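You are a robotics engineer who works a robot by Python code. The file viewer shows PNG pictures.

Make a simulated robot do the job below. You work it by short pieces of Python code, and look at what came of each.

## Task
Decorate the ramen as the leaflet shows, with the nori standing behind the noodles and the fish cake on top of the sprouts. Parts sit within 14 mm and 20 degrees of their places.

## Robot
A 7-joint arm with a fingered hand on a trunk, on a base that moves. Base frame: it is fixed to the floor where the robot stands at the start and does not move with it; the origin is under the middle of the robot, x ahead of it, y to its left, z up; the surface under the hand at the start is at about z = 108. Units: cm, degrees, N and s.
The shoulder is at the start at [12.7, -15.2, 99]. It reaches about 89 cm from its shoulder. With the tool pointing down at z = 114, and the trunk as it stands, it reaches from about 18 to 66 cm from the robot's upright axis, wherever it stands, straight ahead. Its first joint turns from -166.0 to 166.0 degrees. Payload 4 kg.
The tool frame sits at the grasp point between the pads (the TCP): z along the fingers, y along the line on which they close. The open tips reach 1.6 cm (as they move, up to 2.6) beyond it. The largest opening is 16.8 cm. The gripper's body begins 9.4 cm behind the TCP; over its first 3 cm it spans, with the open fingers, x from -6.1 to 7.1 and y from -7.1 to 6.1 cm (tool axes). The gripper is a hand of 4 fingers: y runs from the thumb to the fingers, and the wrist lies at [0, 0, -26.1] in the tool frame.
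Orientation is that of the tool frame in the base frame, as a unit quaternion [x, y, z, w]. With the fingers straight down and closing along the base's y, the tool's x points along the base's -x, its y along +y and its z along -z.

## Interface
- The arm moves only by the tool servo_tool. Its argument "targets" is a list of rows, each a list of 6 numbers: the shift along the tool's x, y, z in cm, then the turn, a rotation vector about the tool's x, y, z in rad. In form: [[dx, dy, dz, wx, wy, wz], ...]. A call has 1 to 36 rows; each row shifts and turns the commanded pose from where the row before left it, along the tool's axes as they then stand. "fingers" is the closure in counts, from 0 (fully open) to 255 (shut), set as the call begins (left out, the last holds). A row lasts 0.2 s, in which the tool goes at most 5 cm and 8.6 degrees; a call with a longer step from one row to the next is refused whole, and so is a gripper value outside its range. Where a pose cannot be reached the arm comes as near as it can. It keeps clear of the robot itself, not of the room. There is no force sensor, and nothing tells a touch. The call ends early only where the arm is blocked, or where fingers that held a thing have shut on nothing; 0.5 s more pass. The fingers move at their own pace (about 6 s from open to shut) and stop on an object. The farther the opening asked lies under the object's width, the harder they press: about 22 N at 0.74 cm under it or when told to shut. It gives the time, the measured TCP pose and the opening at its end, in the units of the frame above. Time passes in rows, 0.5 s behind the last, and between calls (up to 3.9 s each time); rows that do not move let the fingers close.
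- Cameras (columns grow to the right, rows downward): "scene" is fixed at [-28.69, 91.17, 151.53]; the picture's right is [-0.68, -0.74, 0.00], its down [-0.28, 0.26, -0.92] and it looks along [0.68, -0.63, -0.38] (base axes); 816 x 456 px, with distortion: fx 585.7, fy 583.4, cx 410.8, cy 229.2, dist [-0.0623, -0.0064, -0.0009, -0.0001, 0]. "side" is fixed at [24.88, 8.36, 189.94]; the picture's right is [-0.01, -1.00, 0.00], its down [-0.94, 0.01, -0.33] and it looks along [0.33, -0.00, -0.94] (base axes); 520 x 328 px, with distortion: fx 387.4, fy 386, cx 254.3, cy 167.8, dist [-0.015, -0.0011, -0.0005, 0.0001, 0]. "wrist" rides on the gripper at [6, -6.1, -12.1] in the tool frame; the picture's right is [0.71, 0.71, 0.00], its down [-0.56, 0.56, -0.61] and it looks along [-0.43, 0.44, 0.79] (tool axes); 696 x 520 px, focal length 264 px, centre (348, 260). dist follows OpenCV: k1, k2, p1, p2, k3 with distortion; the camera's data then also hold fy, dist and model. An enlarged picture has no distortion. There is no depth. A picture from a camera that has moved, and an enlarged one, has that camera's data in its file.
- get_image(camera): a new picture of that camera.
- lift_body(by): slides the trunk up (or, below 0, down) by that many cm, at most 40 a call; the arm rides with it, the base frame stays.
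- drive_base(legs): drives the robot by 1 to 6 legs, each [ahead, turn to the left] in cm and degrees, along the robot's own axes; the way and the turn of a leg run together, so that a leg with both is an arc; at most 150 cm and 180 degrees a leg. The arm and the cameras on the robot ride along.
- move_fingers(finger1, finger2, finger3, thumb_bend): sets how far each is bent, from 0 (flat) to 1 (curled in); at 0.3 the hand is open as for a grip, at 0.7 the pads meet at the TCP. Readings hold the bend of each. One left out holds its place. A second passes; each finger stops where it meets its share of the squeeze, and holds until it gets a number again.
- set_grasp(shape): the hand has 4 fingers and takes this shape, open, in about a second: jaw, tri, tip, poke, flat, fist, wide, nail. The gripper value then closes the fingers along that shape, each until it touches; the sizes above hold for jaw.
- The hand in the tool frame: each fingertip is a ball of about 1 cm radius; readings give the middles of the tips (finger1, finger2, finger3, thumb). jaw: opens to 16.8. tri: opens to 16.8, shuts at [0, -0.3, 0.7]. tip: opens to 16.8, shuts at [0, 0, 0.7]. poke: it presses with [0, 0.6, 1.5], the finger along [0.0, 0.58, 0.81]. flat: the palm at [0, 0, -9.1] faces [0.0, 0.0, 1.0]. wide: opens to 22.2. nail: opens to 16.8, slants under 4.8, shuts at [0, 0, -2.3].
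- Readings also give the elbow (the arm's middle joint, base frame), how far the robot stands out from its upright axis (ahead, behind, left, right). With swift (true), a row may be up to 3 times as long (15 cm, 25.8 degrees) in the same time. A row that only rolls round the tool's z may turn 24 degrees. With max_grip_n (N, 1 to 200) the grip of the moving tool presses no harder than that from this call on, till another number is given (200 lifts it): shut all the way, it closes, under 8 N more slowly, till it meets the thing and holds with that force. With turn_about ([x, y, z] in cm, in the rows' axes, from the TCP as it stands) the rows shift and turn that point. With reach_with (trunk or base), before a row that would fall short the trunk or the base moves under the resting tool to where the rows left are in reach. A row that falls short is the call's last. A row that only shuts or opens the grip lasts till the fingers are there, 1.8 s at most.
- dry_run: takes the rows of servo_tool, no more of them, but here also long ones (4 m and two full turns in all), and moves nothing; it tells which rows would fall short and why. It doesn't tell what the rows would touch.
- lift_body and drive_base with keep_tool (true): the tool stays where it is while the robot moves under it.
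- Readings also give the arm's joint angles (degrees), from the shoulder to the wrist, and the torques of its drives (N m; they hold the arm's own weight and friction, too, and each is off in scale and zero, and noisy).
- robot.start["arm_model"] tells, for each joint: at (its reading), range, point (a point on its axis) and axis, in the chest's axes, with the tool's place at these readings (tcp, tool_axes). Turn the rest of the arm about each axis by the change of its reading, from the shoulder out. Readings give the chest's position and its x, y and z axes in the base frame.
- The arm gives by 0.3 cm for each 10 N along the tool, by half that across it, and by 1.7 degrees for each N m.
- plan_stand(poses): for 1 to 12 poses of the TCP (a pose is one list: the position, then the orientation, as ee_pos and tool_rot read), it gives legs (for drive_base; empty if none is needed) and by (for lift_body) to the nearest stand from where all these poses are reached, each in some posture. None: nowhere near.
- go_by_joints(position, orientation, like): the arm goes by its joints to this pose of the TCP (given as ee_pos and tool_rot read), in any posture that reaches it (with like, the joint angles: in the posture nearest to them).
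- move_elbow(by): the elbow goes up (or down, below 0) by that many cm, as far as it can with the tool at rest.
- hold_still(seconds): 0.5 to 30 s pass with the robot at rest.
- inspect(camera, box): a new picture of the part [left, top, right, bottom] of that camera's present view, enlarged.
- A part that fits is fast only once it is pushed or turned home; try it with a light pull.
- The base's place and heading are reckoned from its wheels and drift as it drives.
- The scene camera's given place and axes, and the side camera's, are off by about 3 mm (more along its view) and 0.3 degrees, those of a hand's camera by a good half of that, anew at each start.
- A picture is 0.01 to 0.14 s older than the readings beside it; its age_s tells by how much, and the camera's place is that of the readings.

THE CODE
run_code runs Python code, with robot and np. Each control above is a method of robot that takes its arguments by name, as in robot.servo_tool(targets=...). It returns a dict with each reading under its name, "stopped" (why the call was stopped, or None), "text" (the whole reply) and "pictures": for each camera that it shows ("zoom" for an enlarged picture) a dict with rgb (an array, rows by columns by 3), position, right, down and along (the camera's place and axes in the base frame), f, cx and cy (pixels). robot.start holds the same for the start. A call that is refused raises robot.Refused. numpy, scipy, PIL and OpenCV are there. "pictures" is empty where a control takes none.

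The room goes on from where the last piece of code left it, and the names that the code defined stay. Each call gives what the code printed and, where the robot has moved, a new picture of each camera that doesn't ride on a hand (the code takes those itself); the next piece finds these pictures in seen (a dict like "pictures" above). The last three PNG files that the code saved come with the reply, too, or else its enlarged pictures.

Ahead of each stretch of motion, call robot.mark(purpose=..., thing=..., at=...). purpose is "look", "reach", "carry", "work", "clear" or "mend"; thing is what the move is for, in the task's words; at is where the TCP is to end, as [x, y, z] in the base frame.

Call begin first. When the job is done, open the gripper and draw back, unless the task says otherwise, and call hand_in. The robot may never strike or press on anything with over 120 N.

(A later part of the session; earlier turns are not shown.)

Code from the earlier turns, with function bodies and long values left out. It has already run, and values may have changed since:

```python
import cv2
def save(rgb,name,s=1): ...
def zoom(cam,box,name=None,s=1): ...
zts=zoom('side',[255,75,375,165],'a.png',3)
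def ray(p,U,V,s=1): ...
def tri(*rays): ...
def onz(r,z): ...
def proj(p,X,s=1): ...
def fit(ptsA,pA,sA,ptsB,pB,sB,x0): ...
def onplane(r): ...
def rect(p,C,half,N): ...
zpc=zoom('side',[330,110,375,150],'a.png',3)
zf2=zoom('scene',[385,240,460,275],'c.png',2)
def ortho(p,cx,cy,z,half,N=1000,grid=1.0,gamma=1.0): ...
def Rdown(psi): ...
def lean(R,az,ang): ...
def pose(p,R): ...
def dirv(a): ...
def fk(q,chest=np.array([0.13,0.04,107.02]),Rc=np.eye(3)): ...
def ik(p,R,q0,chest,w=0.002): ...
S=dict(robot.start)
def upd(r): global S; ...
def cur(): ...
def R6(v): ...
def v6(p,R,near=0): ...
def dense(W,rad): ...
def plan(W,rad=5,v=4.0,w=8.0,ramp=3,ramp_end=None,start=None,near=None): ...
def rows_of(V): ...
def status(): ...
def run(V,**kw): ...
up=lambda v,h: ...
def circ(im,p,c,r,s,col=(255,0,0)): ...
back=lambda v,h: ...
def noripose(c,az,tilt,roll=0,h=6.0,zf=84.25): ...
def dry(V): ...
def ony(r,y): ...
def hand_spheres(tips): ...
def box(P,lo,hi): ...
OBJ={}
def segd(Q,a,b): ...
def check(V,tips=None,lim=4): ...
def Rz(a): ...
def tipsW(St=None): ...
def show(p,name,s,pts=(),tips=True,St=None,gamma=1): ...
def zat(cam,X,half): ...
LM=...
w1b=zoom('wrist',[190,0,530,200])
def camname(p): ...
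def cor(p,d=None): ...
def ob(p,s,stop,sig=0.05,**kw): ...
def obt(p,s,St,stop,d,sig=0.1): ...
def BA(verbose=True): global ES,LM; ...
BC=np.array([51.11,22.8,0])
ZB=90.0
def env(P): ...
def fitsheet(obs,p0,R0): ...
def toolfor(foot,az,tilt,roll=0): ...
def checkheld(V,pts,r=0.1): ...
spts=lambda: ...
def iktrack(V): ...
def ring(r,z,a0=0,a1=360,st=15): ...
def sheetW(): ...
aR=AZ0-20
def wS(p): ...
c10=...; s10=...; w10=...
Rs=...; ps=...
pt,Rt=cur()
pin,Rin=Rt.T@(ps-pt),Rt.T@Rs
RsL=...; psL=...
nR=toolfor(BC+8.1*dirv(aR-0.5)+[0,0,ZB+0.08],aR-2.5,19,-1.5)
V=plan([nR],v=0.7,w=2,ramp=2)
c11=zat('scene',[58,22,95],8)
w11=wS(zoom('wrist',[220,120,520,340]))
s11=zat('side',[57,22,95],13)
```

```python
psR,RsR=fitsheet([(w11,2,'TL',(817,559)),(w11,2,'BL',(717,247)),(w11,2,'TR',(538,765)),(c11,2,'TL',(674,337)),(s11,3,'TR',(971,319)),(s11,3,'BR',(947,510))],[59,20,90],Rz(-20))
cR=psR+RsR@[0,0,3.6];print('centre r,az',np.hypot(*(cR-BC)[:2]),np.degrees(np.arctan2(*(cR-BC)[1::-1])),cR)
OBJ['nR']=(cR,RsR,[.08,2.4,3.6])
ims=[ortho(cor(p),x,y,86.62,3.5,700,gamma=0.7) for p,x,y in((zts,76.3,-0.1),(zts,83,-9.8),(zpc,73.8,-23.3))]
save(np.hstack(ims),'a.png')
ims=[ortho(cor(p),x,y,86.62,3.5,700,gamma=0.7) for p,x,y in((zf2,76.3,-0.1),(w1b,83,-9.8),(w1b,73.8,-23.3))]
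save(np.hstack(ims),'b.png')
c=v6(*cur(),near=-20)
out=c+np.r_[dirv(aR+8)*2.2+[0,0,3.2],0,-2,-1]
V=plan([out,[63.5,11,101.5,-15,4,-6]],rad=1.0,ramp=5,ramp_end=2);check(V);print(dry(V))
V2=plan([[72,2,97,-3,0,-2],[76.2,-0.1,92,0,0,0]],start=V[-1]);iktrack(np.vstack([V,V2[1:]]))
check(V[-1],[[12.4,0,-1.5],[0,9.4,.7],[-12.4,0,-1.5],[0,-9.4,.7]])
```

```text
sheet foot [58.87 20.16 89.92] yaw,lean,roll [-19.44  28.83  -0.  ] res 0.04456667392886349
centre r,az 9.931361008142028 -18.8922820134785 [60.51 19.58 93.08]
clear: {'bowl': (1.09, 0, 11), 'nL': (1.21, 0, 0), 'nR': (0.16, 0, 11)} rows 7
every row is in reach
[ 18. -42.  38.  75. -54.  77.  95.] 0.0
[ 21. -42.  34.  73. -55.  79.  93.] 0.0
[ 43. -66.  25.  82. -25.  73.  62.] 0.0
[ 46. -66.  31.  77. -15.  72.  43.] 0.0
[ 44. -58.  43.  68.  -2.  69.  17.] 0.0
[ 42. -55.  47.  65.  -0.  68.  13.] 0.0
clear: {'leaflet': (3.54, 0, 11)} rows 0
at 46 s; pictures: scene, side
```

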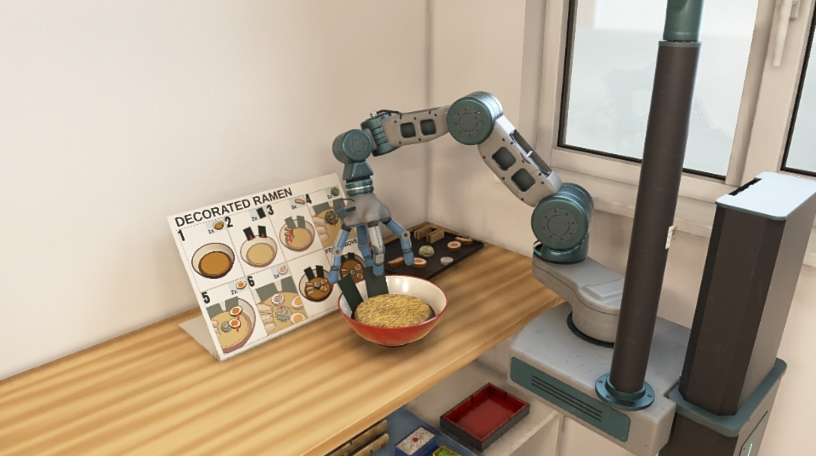

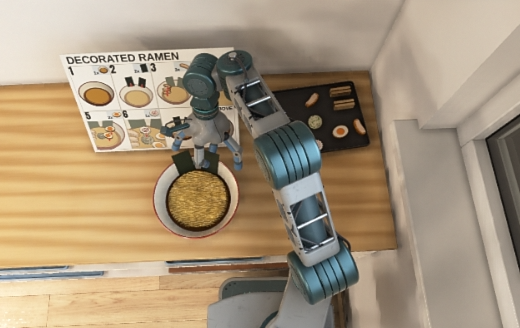

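View /workdir/runs/start0/a.png

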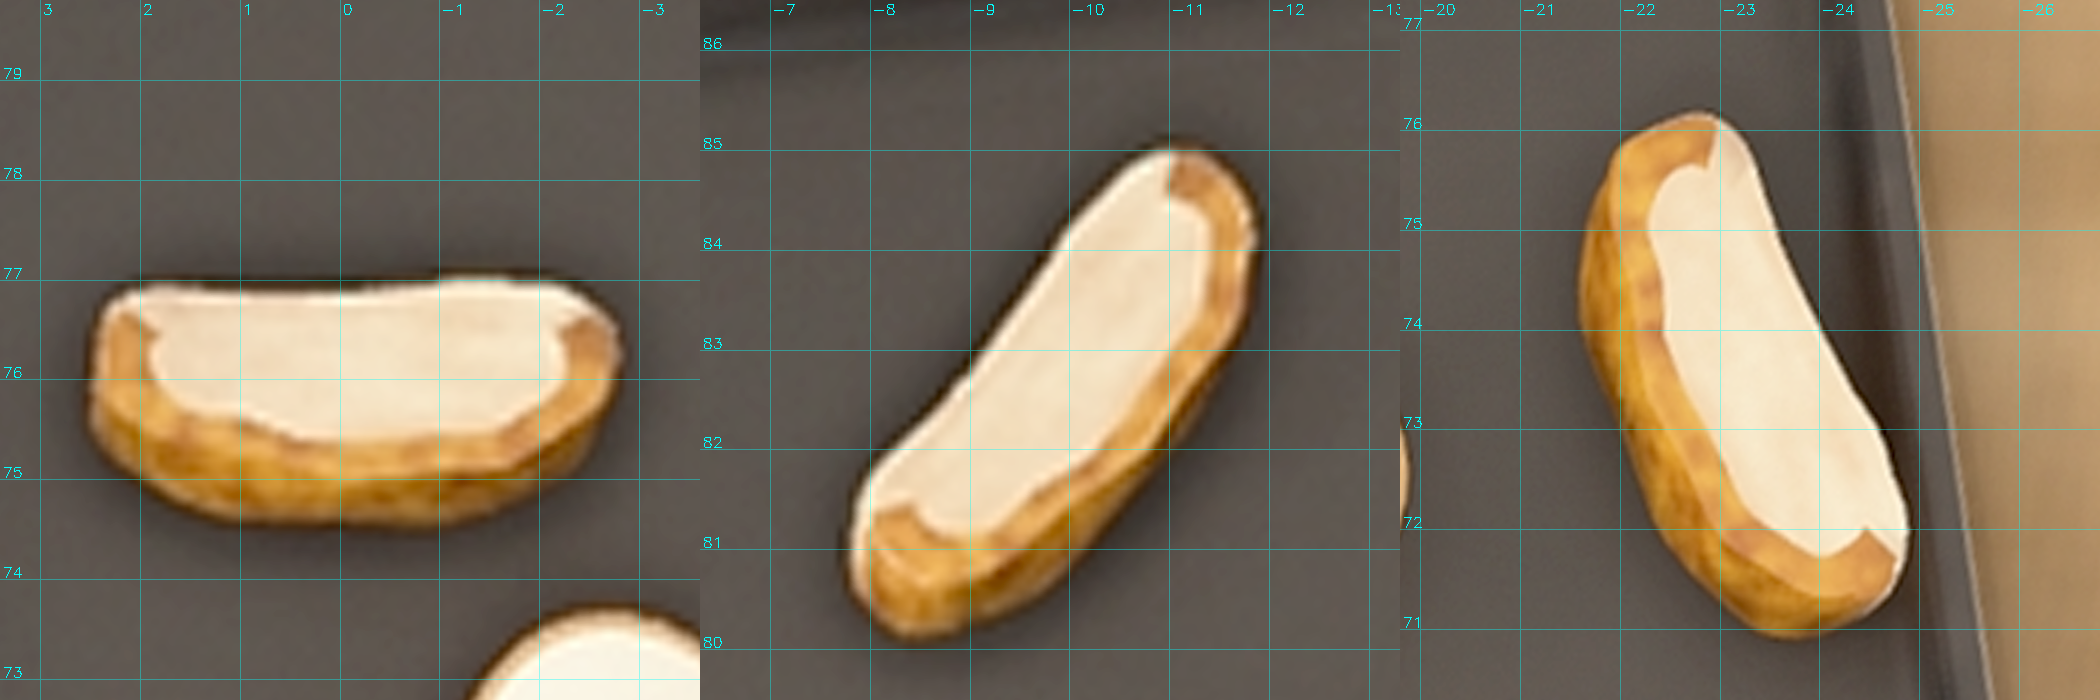

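View /workdir/runs/start0/b.png

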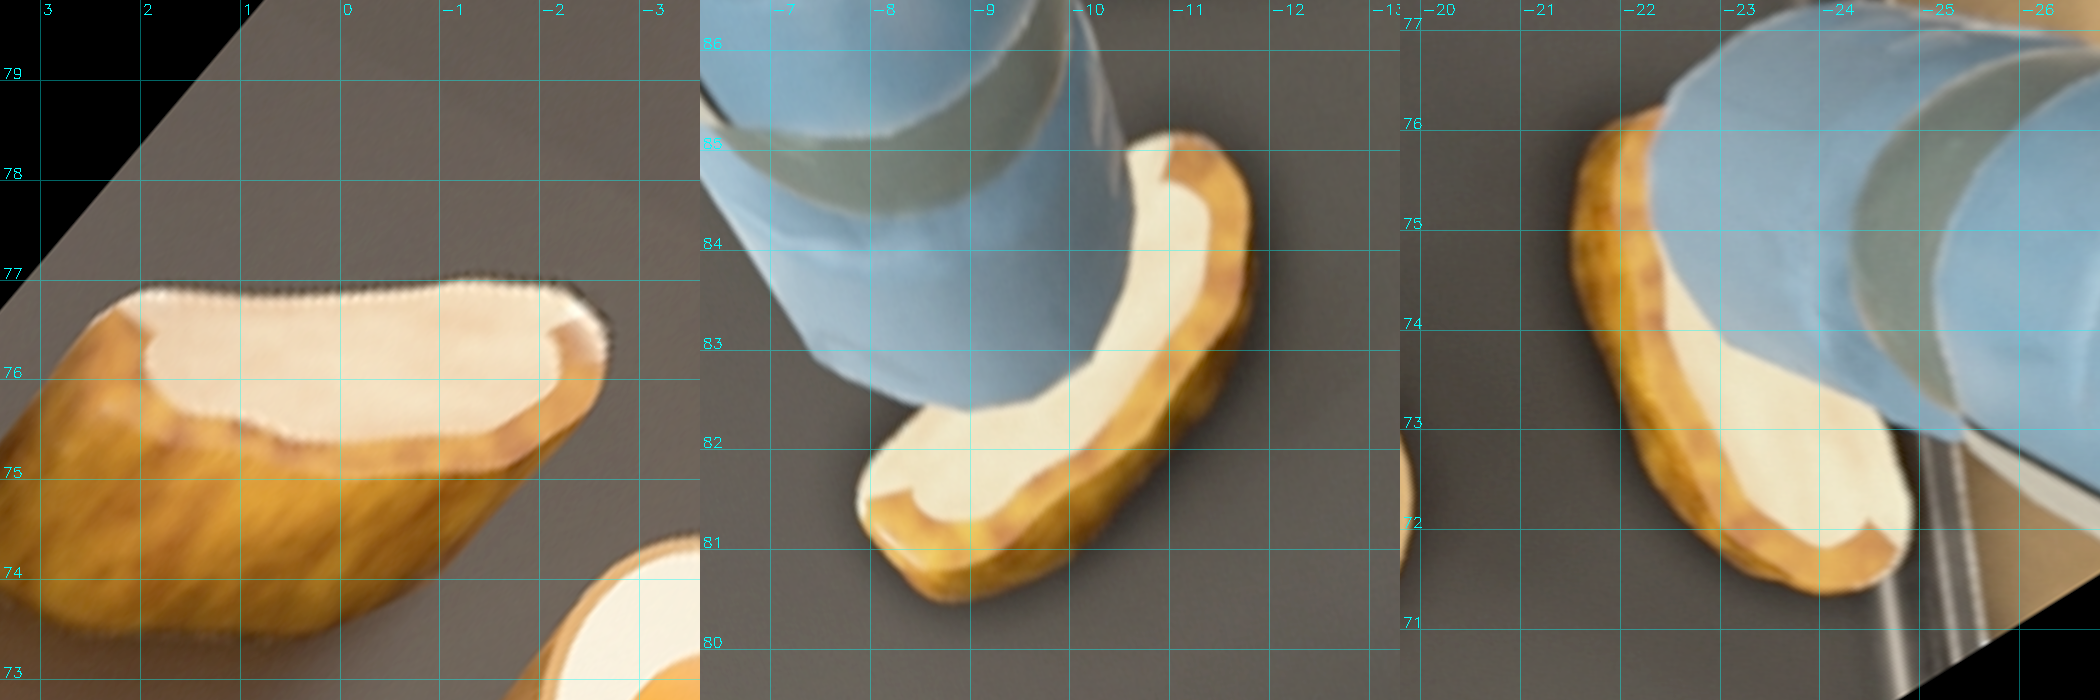

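```python
r=run(V)
robot.mark(purpose='reach',thing='pork slice',at=[75.95,-0.13,87.25])
r=upd(robot.set_grasp(shape='tip'));status()
c12=zat('scene',[62,15,100],16);show(cor(c12),'a.png',2,gamma=0.8)
```

```text
t 47.9 pose [ 63.61  11.08 101.62 -14.97   3.76  -6.22] gap 8.03 fingers bend [0.3, 0.6, 0.36, 0.65] stopped None
  q [57.0, -79.6, 37.7, 62.0, -40.3, 79.0, 77.3] tips [[9.22, 0.04, 0.7], [0.0, 3.03, 0.76], [-7.98, 0.01, 0.7], [0.02, -2.01, 0.67]] chest [9.74, 0.05, 109.85] base [9.8, 0.2, -0.2]
t 48.8 pose [ 63.6   11.03 101.59 -15.07   4.03  -6.01] gap 16.64 tip bend [0.07, 0.33, 0.07, 0.31] stopped None
  q [57.0, -79.6, 37.7, 62.0, -40.3, 79.0, 77.3] tips [[12.05, 0.01, -0.96], [-0.01, 8.56, 0.88], [-12.17, 0.0, -1.09], [-0.01, -8.44, 1.02]] chest [9.73, 0.04, 109.85] base [9.8, 0.2, -0.2]
at 49 s; pictures: scene, side, a.png
```

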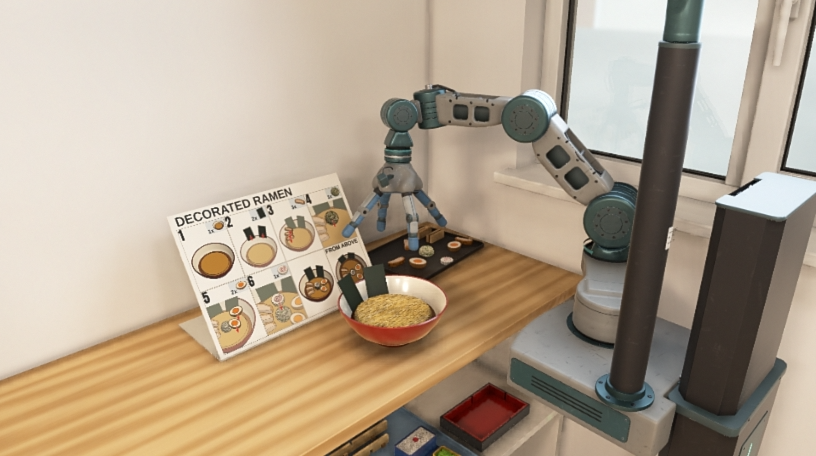

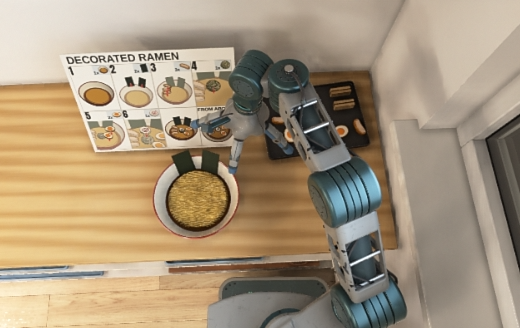

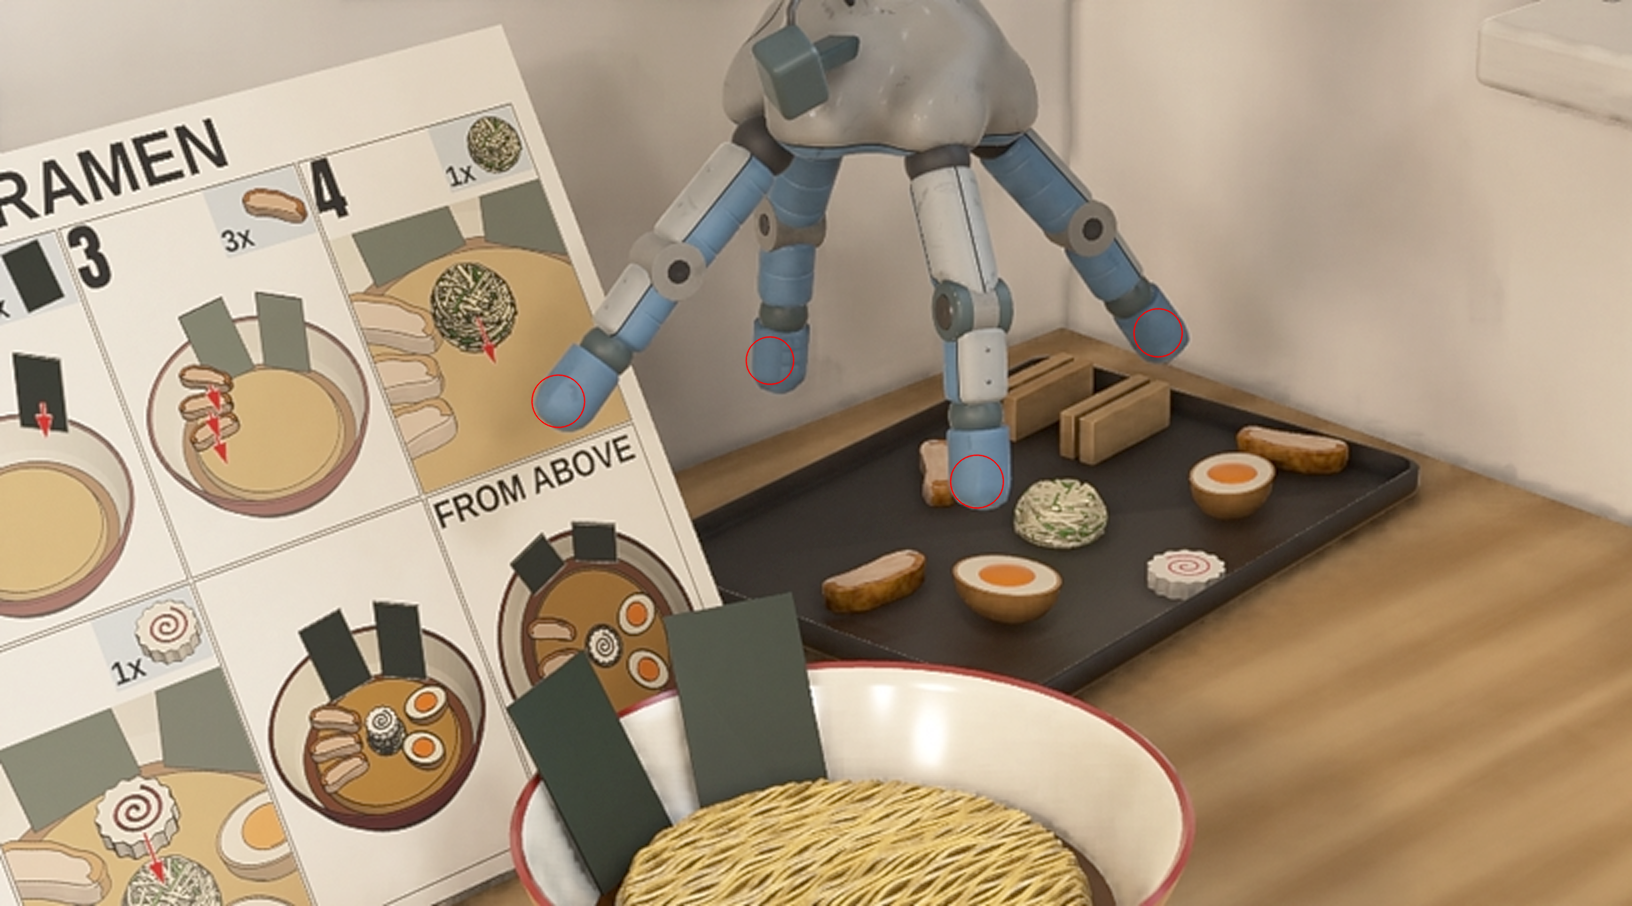

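```python
def tipsfor(b):
    bb=[0,0.07,0.2,0.3,0.7];rr=[12.8,12.1,10.7,9.35,0.97];zz=[-1.7,-1.05,0.05,0.7,0.7]
    return [np.array(e)*np.interp(x,bb,rr)+[0,0,np.interp(x,bb,zz)] for x,e in zip(b,([1,0,0],[0,1,0],[-1,0,0],[0,-1,0]))]
OBJ['pA']=(np.array([75.95,-0.13,86.1]),Rz(0.5),[.95,2.55,.55]);OBJ['pB']=(np.array([82.72,-10.08,86.1]),Rz(50),[.95,2.55,.55]);OBJ['pC']=(np.array([73.68,-23.22,86.1]),Rz(113.5),[.95,2.55,.55])
PA=np.array([75.95,-0.13,87.25,0.5,0,0])
V=plan([[68,1,97,-6,0,-2],[75,-0.13,93,0.5,0,0],up(PA,3)],rad=[5,2.5],v=2.5,ramp_end=4)
check(V,tipsfor([0.28,0.6,0.05,0.63]));check(V[:8],tipsfor([0.1,0.38,0.05,0.45]));check(V[7:],tipsfor([0.2,0.46,0.05,0.6]));check(PA,tipsfor([0.28,0.63,0.05,0.63]));print(dry(V));iktrack(V)
```

```text
clear: {'table': (3.03, 13, 11), 'leaflet': (0.9, 9, 0), 'pA': (2.29, 13, 33), 'eL': (1.28, 13, 33), 'spr': (3.0, 13, 22)} rows 13
clear: {'leaflet': (2.53, 7, 0)} rows 7
clear: {'table': (3.03, 6, 11), 'leaflet': (-0.1, 2, 0), 'pA': (2.62, 6, 33), 'eL': (1.19, 6, 33), 'spr': (3.0, 6, 22)} rows 6
clear: {'table': (0.03, 0, 11), 'leaflet': (3.71, 0, 5), 'pA': (0.52, 0, 11), 'eL': (-0.63, 0, 34), 'eR': (3.38, 0, 22), 'spr': (0.01, 0, 22)} rows 0
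every row is in reach
[ 58. -80.  38.  61. -40.  79.  76.] 0.0
[ 70. -88.  49.  47. -40.  83.  68.] 0.0
[ 73. -85.  61.  30. -44.  88.  61.] 0.0
[ 61. -71.  71.  19. -42.  90.  52.] 0.0
[ 58. -68.  76.  14. -41.  90.  51.] 0.0
[ 58. -68.  76.  14. -41.  90.  51.] 0.0
at 49 s; pictures: scene, side
```

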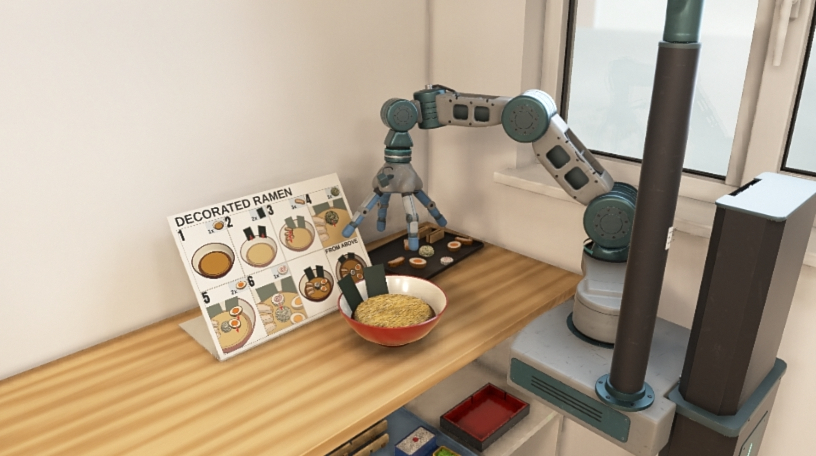

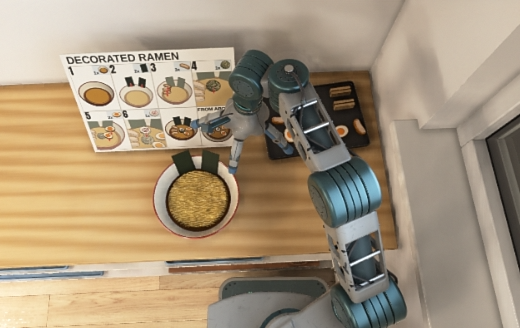

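```python
ROUND={'eL','eR','spr','fish'}
def objd(k,P):
    c,R,h=OBJ[k];L=(P-c)@R
    if k in ROUND:
        th=np.linspace(0,2*np.pi,48);E=np.stack([h[0]*np.cos(th),h[1]*np.sin(th)],1)
        d=np.linalg.norm(L[:,None,:2]-E[None],axis=2).min(1)*np.where(np.hypot(L[:,0]/h[0],L[:,1]/h[1])<1,-1,1)
        dz=np.abs(L[:,2])-h[2];return np.hypot(np.maximum(d,0),np.maximum(dz,0))+np.minimum(np.maximum(d,dz),0)
    return box(L,-np.array(h),h)
_env=env
def env(P):
    o=_env(P)
    for k in OBJ: o[k]=objd(k,P)
    return o
PA=np.array([75.95,0.17,87.28,0.5,0,0])
for wp in ([[64,2,97,-8,-4,-1.5],[73,-1.8,93,0.5,-1,-0.2]],[[63,3,98,-8,-6,-2],[72.5,-1.8,93,0.5,-2,-0.4]]):
    V=plan(wp+[up(PA,3.2)+[0,-0.5,0,0,0,0]],rad=[5,2.5],v=2.3,w=4,ramp_end=4)
    check(V,tipsfor([0.28,0.6,0.0,0.63]));check(V[:9],tipsfor([0.1,0.38,0.0,0.45]));check(V[8:],tipsfor([0.18,0.46,0.0,0.6]));print(dry(V));iktrack(V)
check(PA,tipsfor([0.28,0.63,0.0,0.635]))
```

```text
clear: {'table': (3.26, 14, 11), 'leaflet': (2.24, 10, 0), 'pA': (2.5, 14, 33), 'eL': (1.74, 14, 33), 'spr': (3.79, 14, 22)} rows 14
clear: {'leaflet': (2.8, 8, 0)} rows 8
clear: {'table': (3.26, 6, 11), 'leaflet': (1.1, 2, 0), 'pA': (2.81, 6, 33), 'eL': (1.59, 6, 33), 'spr': (3.79, 6, 22)} rows 6
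every row is in reach
[ 59. -82.  39.  61. -39.  79.  76.] 0.0
[ 74. -97.  38.  66. -10.  74.  44.] 0.0
[ 75. -95.  42.  66.  -0.  69.  25.] 0.0
[ 65. -80.  50.  56.   0.  72.  15.] 0.0
[ 56. -70.  57.  50.   0.  74.  14.] 0.0
[ 55. -70.  57.  49.  -0.  74.  14.] 0.0
clear: {'table': (3.26, 14, 11), 'leaflet': (2.26, 10, 0), 'pA': (2.5, 14, 33), 'eL': (1.74, 14, 33), 'spr': (3.79, 14, 22)} rows 14
clear: {'leaflet': (3.03, 8, 0)} rows 8
clear: {'table': (3.26, 6, 11), 'leaflet': (1.12, 2, 0), 'pA': (2.81, 6, 33), 'eL': (1.59, 6, 33), 'spr': (3.79, 6, 22)} rows 6
every row is in reach
[ 60. -82.  39.  61. -39.  79.  76.] 0.0
[ 73. -98.  34.  72.  -6.  70.  40.] 0.0
[ 74. -94.  39.  70.   1.  66.  24.] 0.0
[ 64. -79.  48.  60.   0.  70.  15.] 0.0
[ 54. -69.  55.  53.   0.  72.  14.] 0.0
[ 54. -68.  55.  52.  -0.  72.  14.] 0.0
clear: {'table': (0.06, 0, 11), 'leaflet': (3.48, 0, 5), 'pA': (0.41, 0, 33), 'eL': (0.45, 0, 34), 'eR': (3.79, 0, 22), 'spr': (0.56, 0, 22)} rows 0
at 49 s; pictures: scene, side
```

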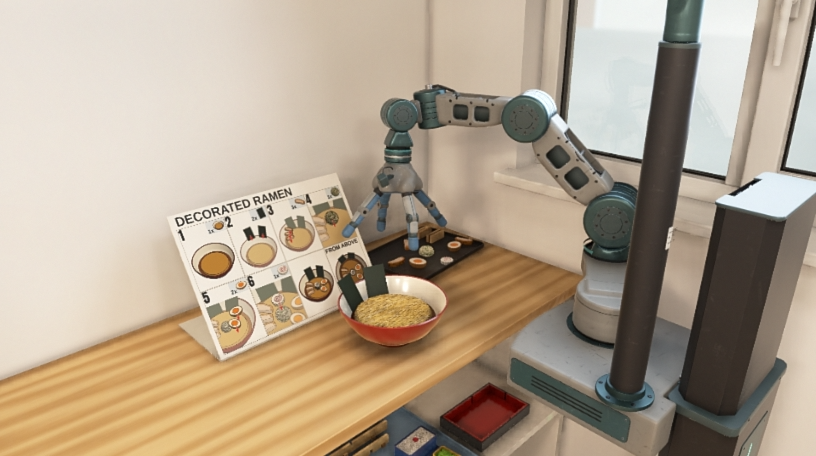

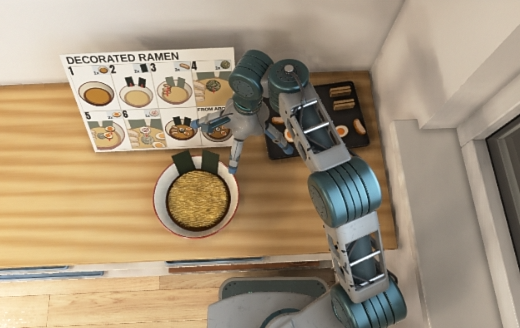

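```python
r=upd(robot.move_fingers(finger1=0.28,finger2=0.63,finger3=0.0,thumb_bend=0.635));status()
check(V)
if S['bend'][0]>0.1:
    r=run(V)
    def look(X,z,half=4.5,name='a.png',cams=('wrist',),N=900):
        ims=[];ps=[]
        for cam in cams:
            p=zat(cam,X,half*1.25);p=cor(wS(p) if cam=='wrist' else p);ps.append(p)
            im=ortho(p,X[0],X[1],z,half,N,gamma=0.8)
            for t in tipsW():
                cv2.circle(im,(int((X[1]+half-t[1])/(2*half)*N),int((X[0]+half-t[0])/(2*half)*N)),int(0.91/(2*half)*N),(255,0,0),1,cv2.LINE_AA)
            ims.append(im)
        save(np.hstack(ims),name);return ps
    ps=look([75.5,-0.5,86.6],86.62,cams=('wrist','side'))
    c13=zat('scene',[76,0,89],12);show(cor(c13),'b.png',2,gamma=0.8)
```

```text
t 50.2 pose [ 63.6   11.03 101.59 -15.07   4.03  -6.01] gap 10.42 fingers bend [0.2, 0.4, 0.0, 0.33] stopped None
  q [57.0, -79.6, 37.7, 62.0, -40.3, 79.0, 77.3] tips [[10.63, -0.04, 0.08], [0.0, 7.05, 1.39], [-12.56, 0.04, -1.53], [0.05, -5.41, 1.43]] chest [9.74, 0.04, 109.85] base [9.8, 0.2, -0.2]
clear: {'table': (2.53, 14, 33), 'leaflet': (1.38, 10, 0), 'eL': (0.79, 14, 33), 'spr': (3.58, 14, 22)} rows 14
t 53.5 pose [75.89 -0.4  90.49  0.81  0.08  0.08] gap 8.41 fingers bend [0.28, 0.6, 0.0, 0.63] stopped None
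  q [62.3, -74.8, 75.8, 13.9, -21.2, 90.4, 32.9] tips [[9.61, -0.03, 0.56], [0.03, 2.84, 1.02], [-12.56, 0.04, -1.53], [-0.03, -2.37, 0.73]] chest [9.74, 0.03, 109.85] base [9.8, 0.2, -0.2]
at 54 s; pictures: scene, side, a.png, b.png
```

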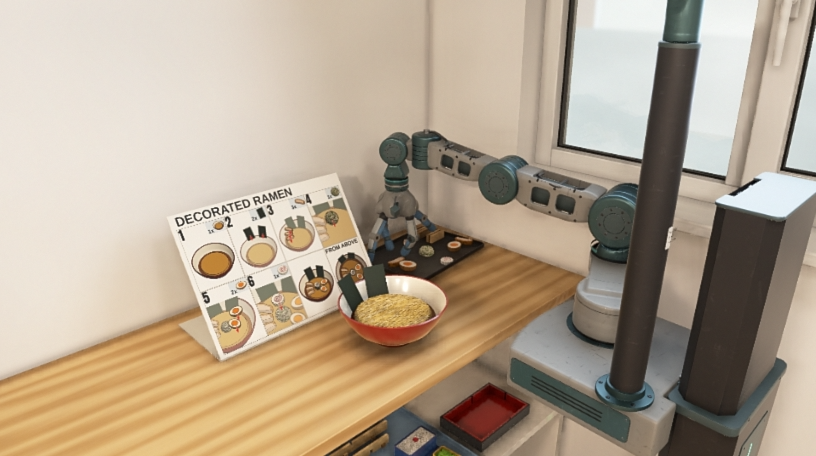

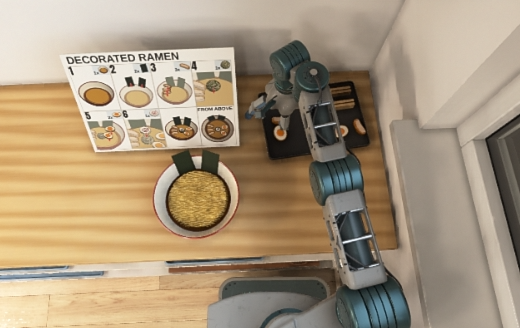

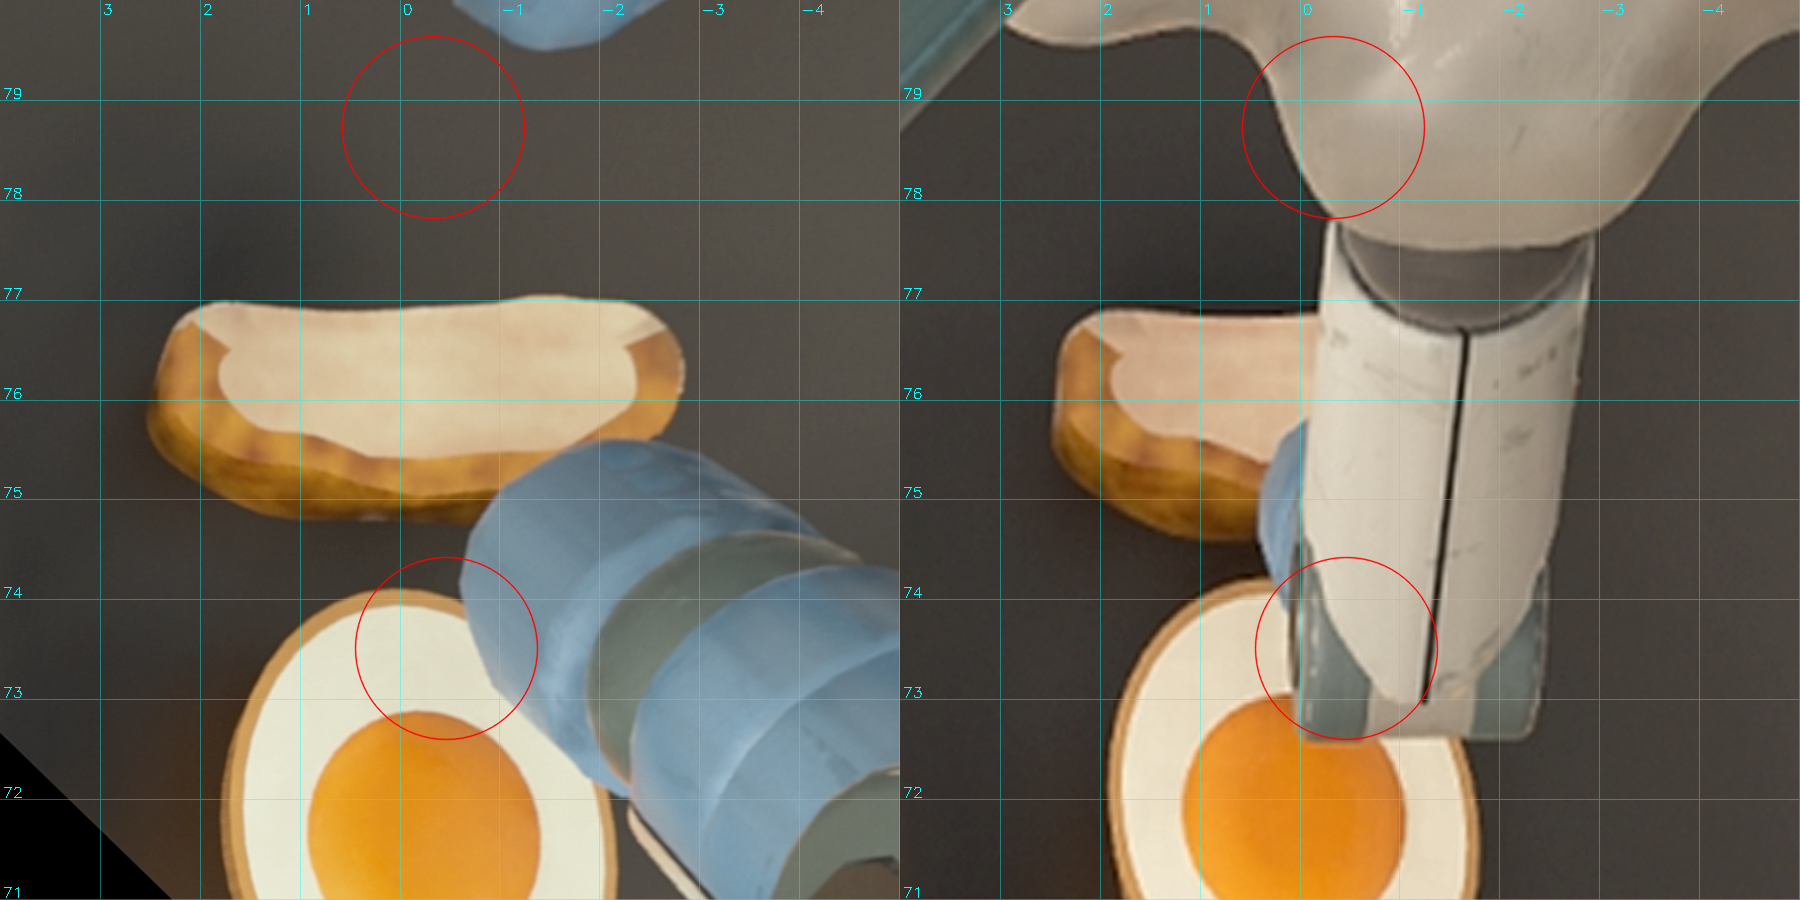

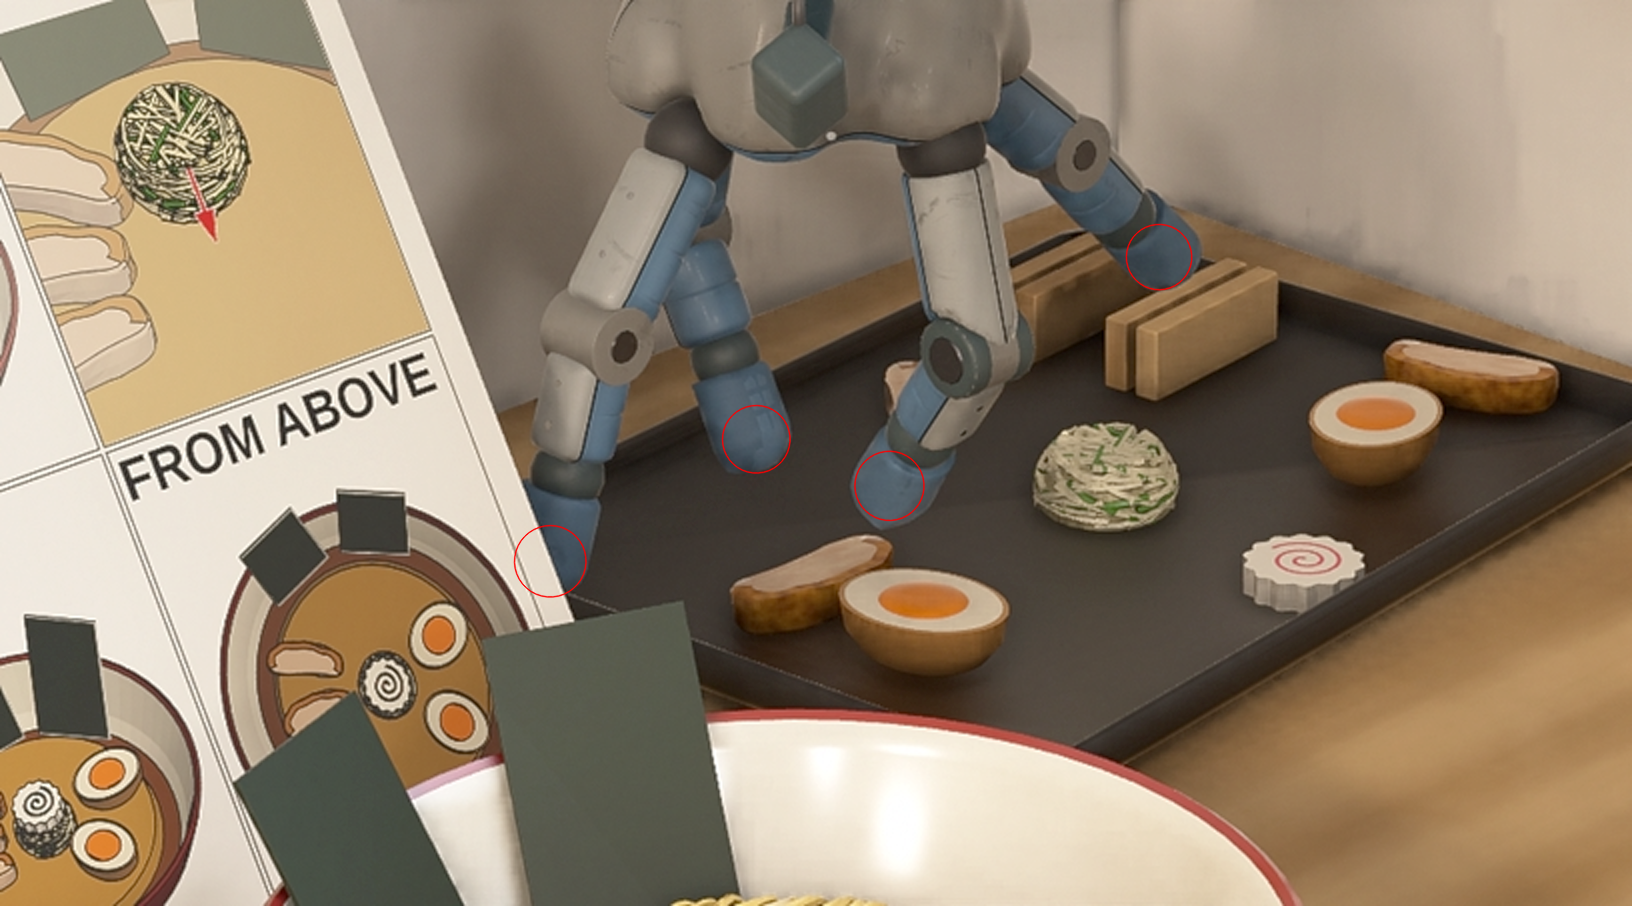

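```python
print('egg at previous stop',onz(ray(cor(c12),1007,575,2),87.31))
print('egg now',onz(ray(cor(c13),923,601,2),87.31),'eR',onz(ray(cor(c13),1375,413,2),87.31),'fish',onz(ray(cor(c13),1302,559,2),86.3))
ps=look([71.5,0,87.3],87.31,half=4,cams=('wrist','side'),N=800)
w13=wS(robot.get_image(camera='wrist')['pictures']['wrist']);show(cor(w13),'b.png',2,LM.values())
```

```text
egg at previous stop [70.95 -2.83 87.31]
egg now [71.53  0.18 87.31] eR [ 71.9  -17.39  87.31] fish [ 68.04 -10.49  86.3 ]
at 54 s; pictures: a.png, b.png
```

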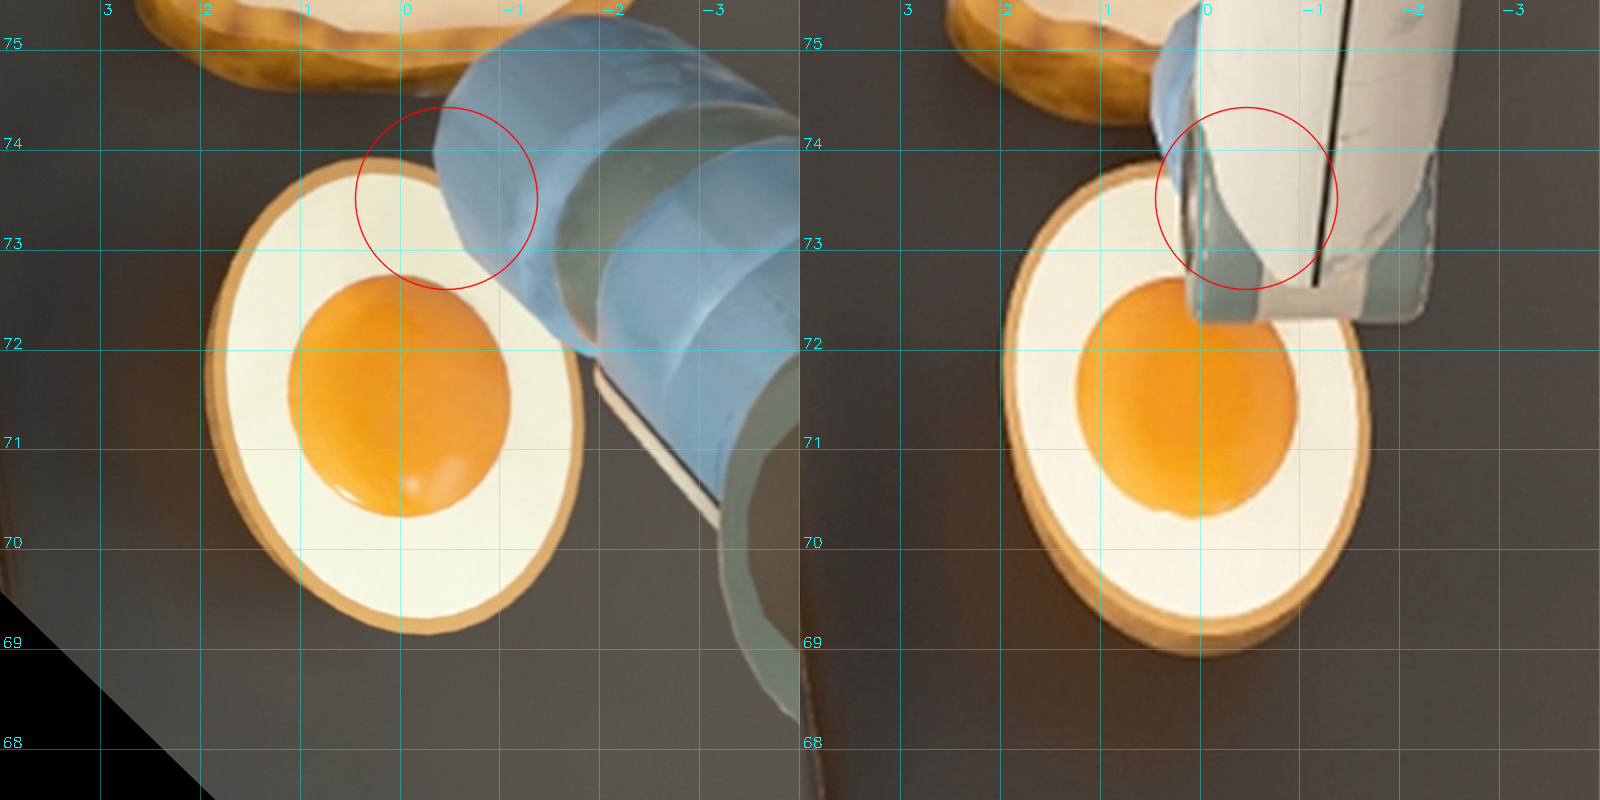

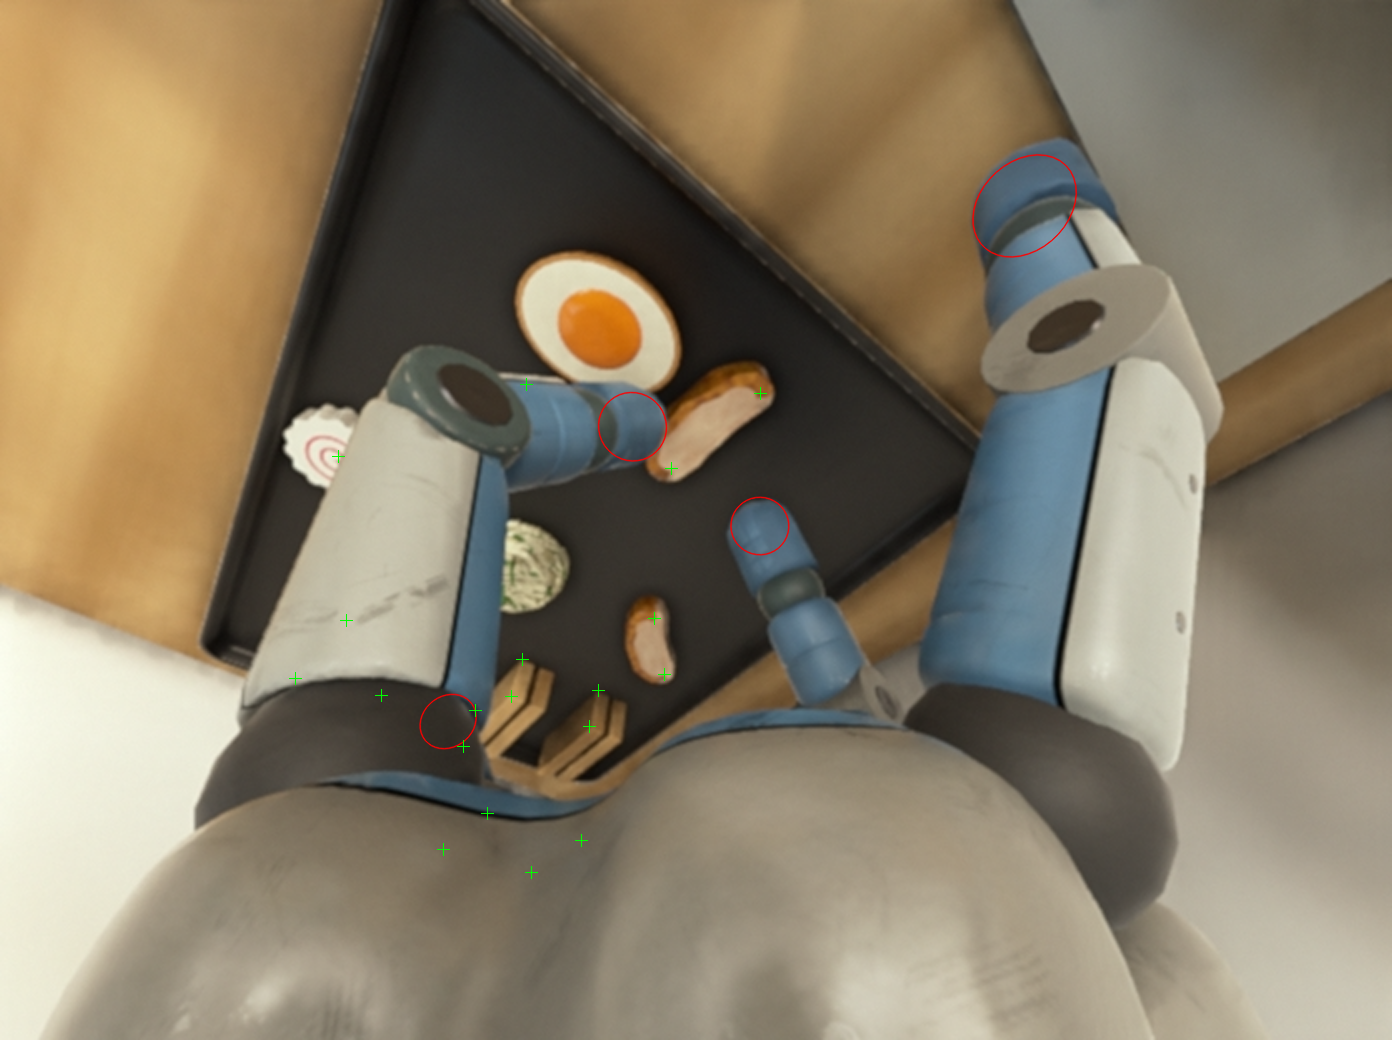

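```python
def tipsfor(b):
    bb=[0,0.07,0.2,0.3,0.7];rr=[12.56,12.1,10.63,9.35,0.97];zz=[-1.53,-1.05,0.08,0.7,0.7]
    return [np.array(e)*np.interp(x,bb,rr)+[0,0,np.interp(x,bb,zz)] for x,e in zip(b,([1,0,0],[0,1,0],[-1,0,0],[0,-1,0]))]
OBJ['eL']=(np.array([71.52,0.13,86.42]),Rz(102),[1.78,2.38,.9]);LM.pop('eL')
PA=np.array([76.2,-0.2,87.28,-89.5,0,0])
V=plan([up(PA,2.6)],ramp=2)
b=[0,0.545,0,0.545];check(V,tipsfor(b));check(V);check(PA,tipsfor(b));print(dry(V))
```

```text
clear: {'back': (3.39, 14, 0), 'table': (2.66, 14, 11), 'leaflet': (0.89, 9, 44), 'pA': (2.01, 11, 33), 'eL': (1.28, 6, 33), 'spr': (3.26, 14, 11)} rows 14
clear: {'table': (2.34, 14, 11), 'leaflet': (0.89, 9, 44), 'pA': (1.27, 14, 11), 'eL': (1.25, 6, 33), 'spr': (3.56, 2, 22)} rows 14
clear: {'back': (3.39, 0, 0), 'table': (0.06, 0, 11), 'pA': (0.63, 0, 33), 'eL': (2.85, 0, 33), 'spr': (1.95, 0, 13)} rows 0
every row is in reach
at 54 s; pictures: scene, side
```

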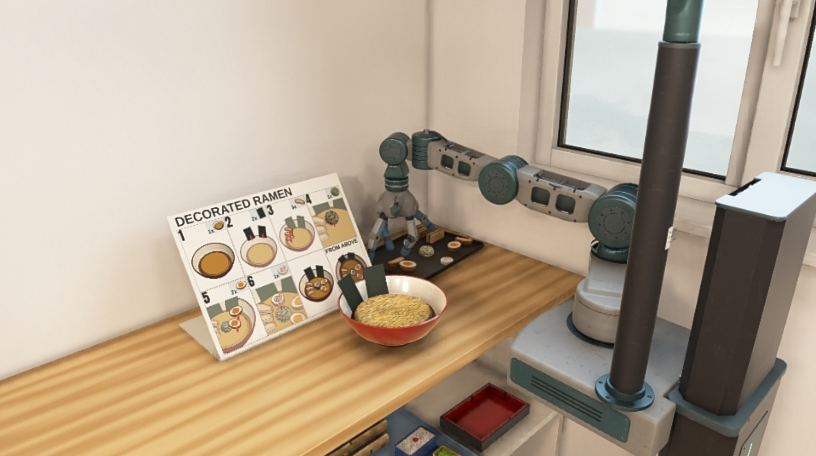

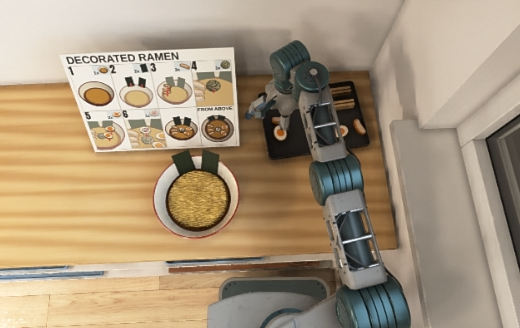

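```python
robot.mark(purpose='reach',thing='pork slice',at=[76.2,-0.2,87.3])
r=upd(robot.move_fingers(finger1=0.0,finger2=0.55,thumb_bend=0.55));status()
V=plan([[76.1,-0.6,90.5,-70,0,0],up(PA,2.2)],rad=0.5,ramp=2);check(V)
r=run(V)
ps=look([75.5,-0.2,86.6],86.62,half=5.5,cams=('wrist','side'))
c13=zat('scene',[76,0,89],10);show(cor(c13),'b.png',2,gamma=0.8)
```

```text
t 54.9 pose [75.88 -0.41 90.5   0.81  0.08  0.08] gap 10.94 fingers bend [0.11, 0.57, 0.0, 0.55] stopped None
  q [62.4, -74.9, 75.9, 13.8, -21.2, 90.4, 33.0] tips [[11.72, 0.04, -0.71], [0.05, 3.71, 0.75], [-12.56, 0.04, -1.53], [0.06, -4.08, 0.68]] chest [9.74, 0.03, 109.85] base [9.8, 0.2, -0.2]
clear: {'table': (2.21, 14, 11), 'leaflet': (1.15, 9, 44), 'pA': (1.45, 14, 11), 'eL': (1.5, 6, 33), 'spr': (3.39, 14, 12)} rows 14
t 58.2 pose [ 76.3   -0.23  89.41 -89.89  -0.     0.11] gap 11.89 fingers bend [0.02, 0.55, 0.0, 0.55] stopped None
  q [62.9, -77.2, 78.3, 11.9, -7.5, 89.9, 111.7] tips [[12.6, 0.01, -1.47], [0.06, 4.07, 0.77], [-12.56, 0.04, -1.53], [0.06, -4.08, 0.68]] chest [9.8, -0.03, 110.25] base [9.8, 0.2, -0.2]
at 58 s; pictures: scene, side, a.png, b.png
```

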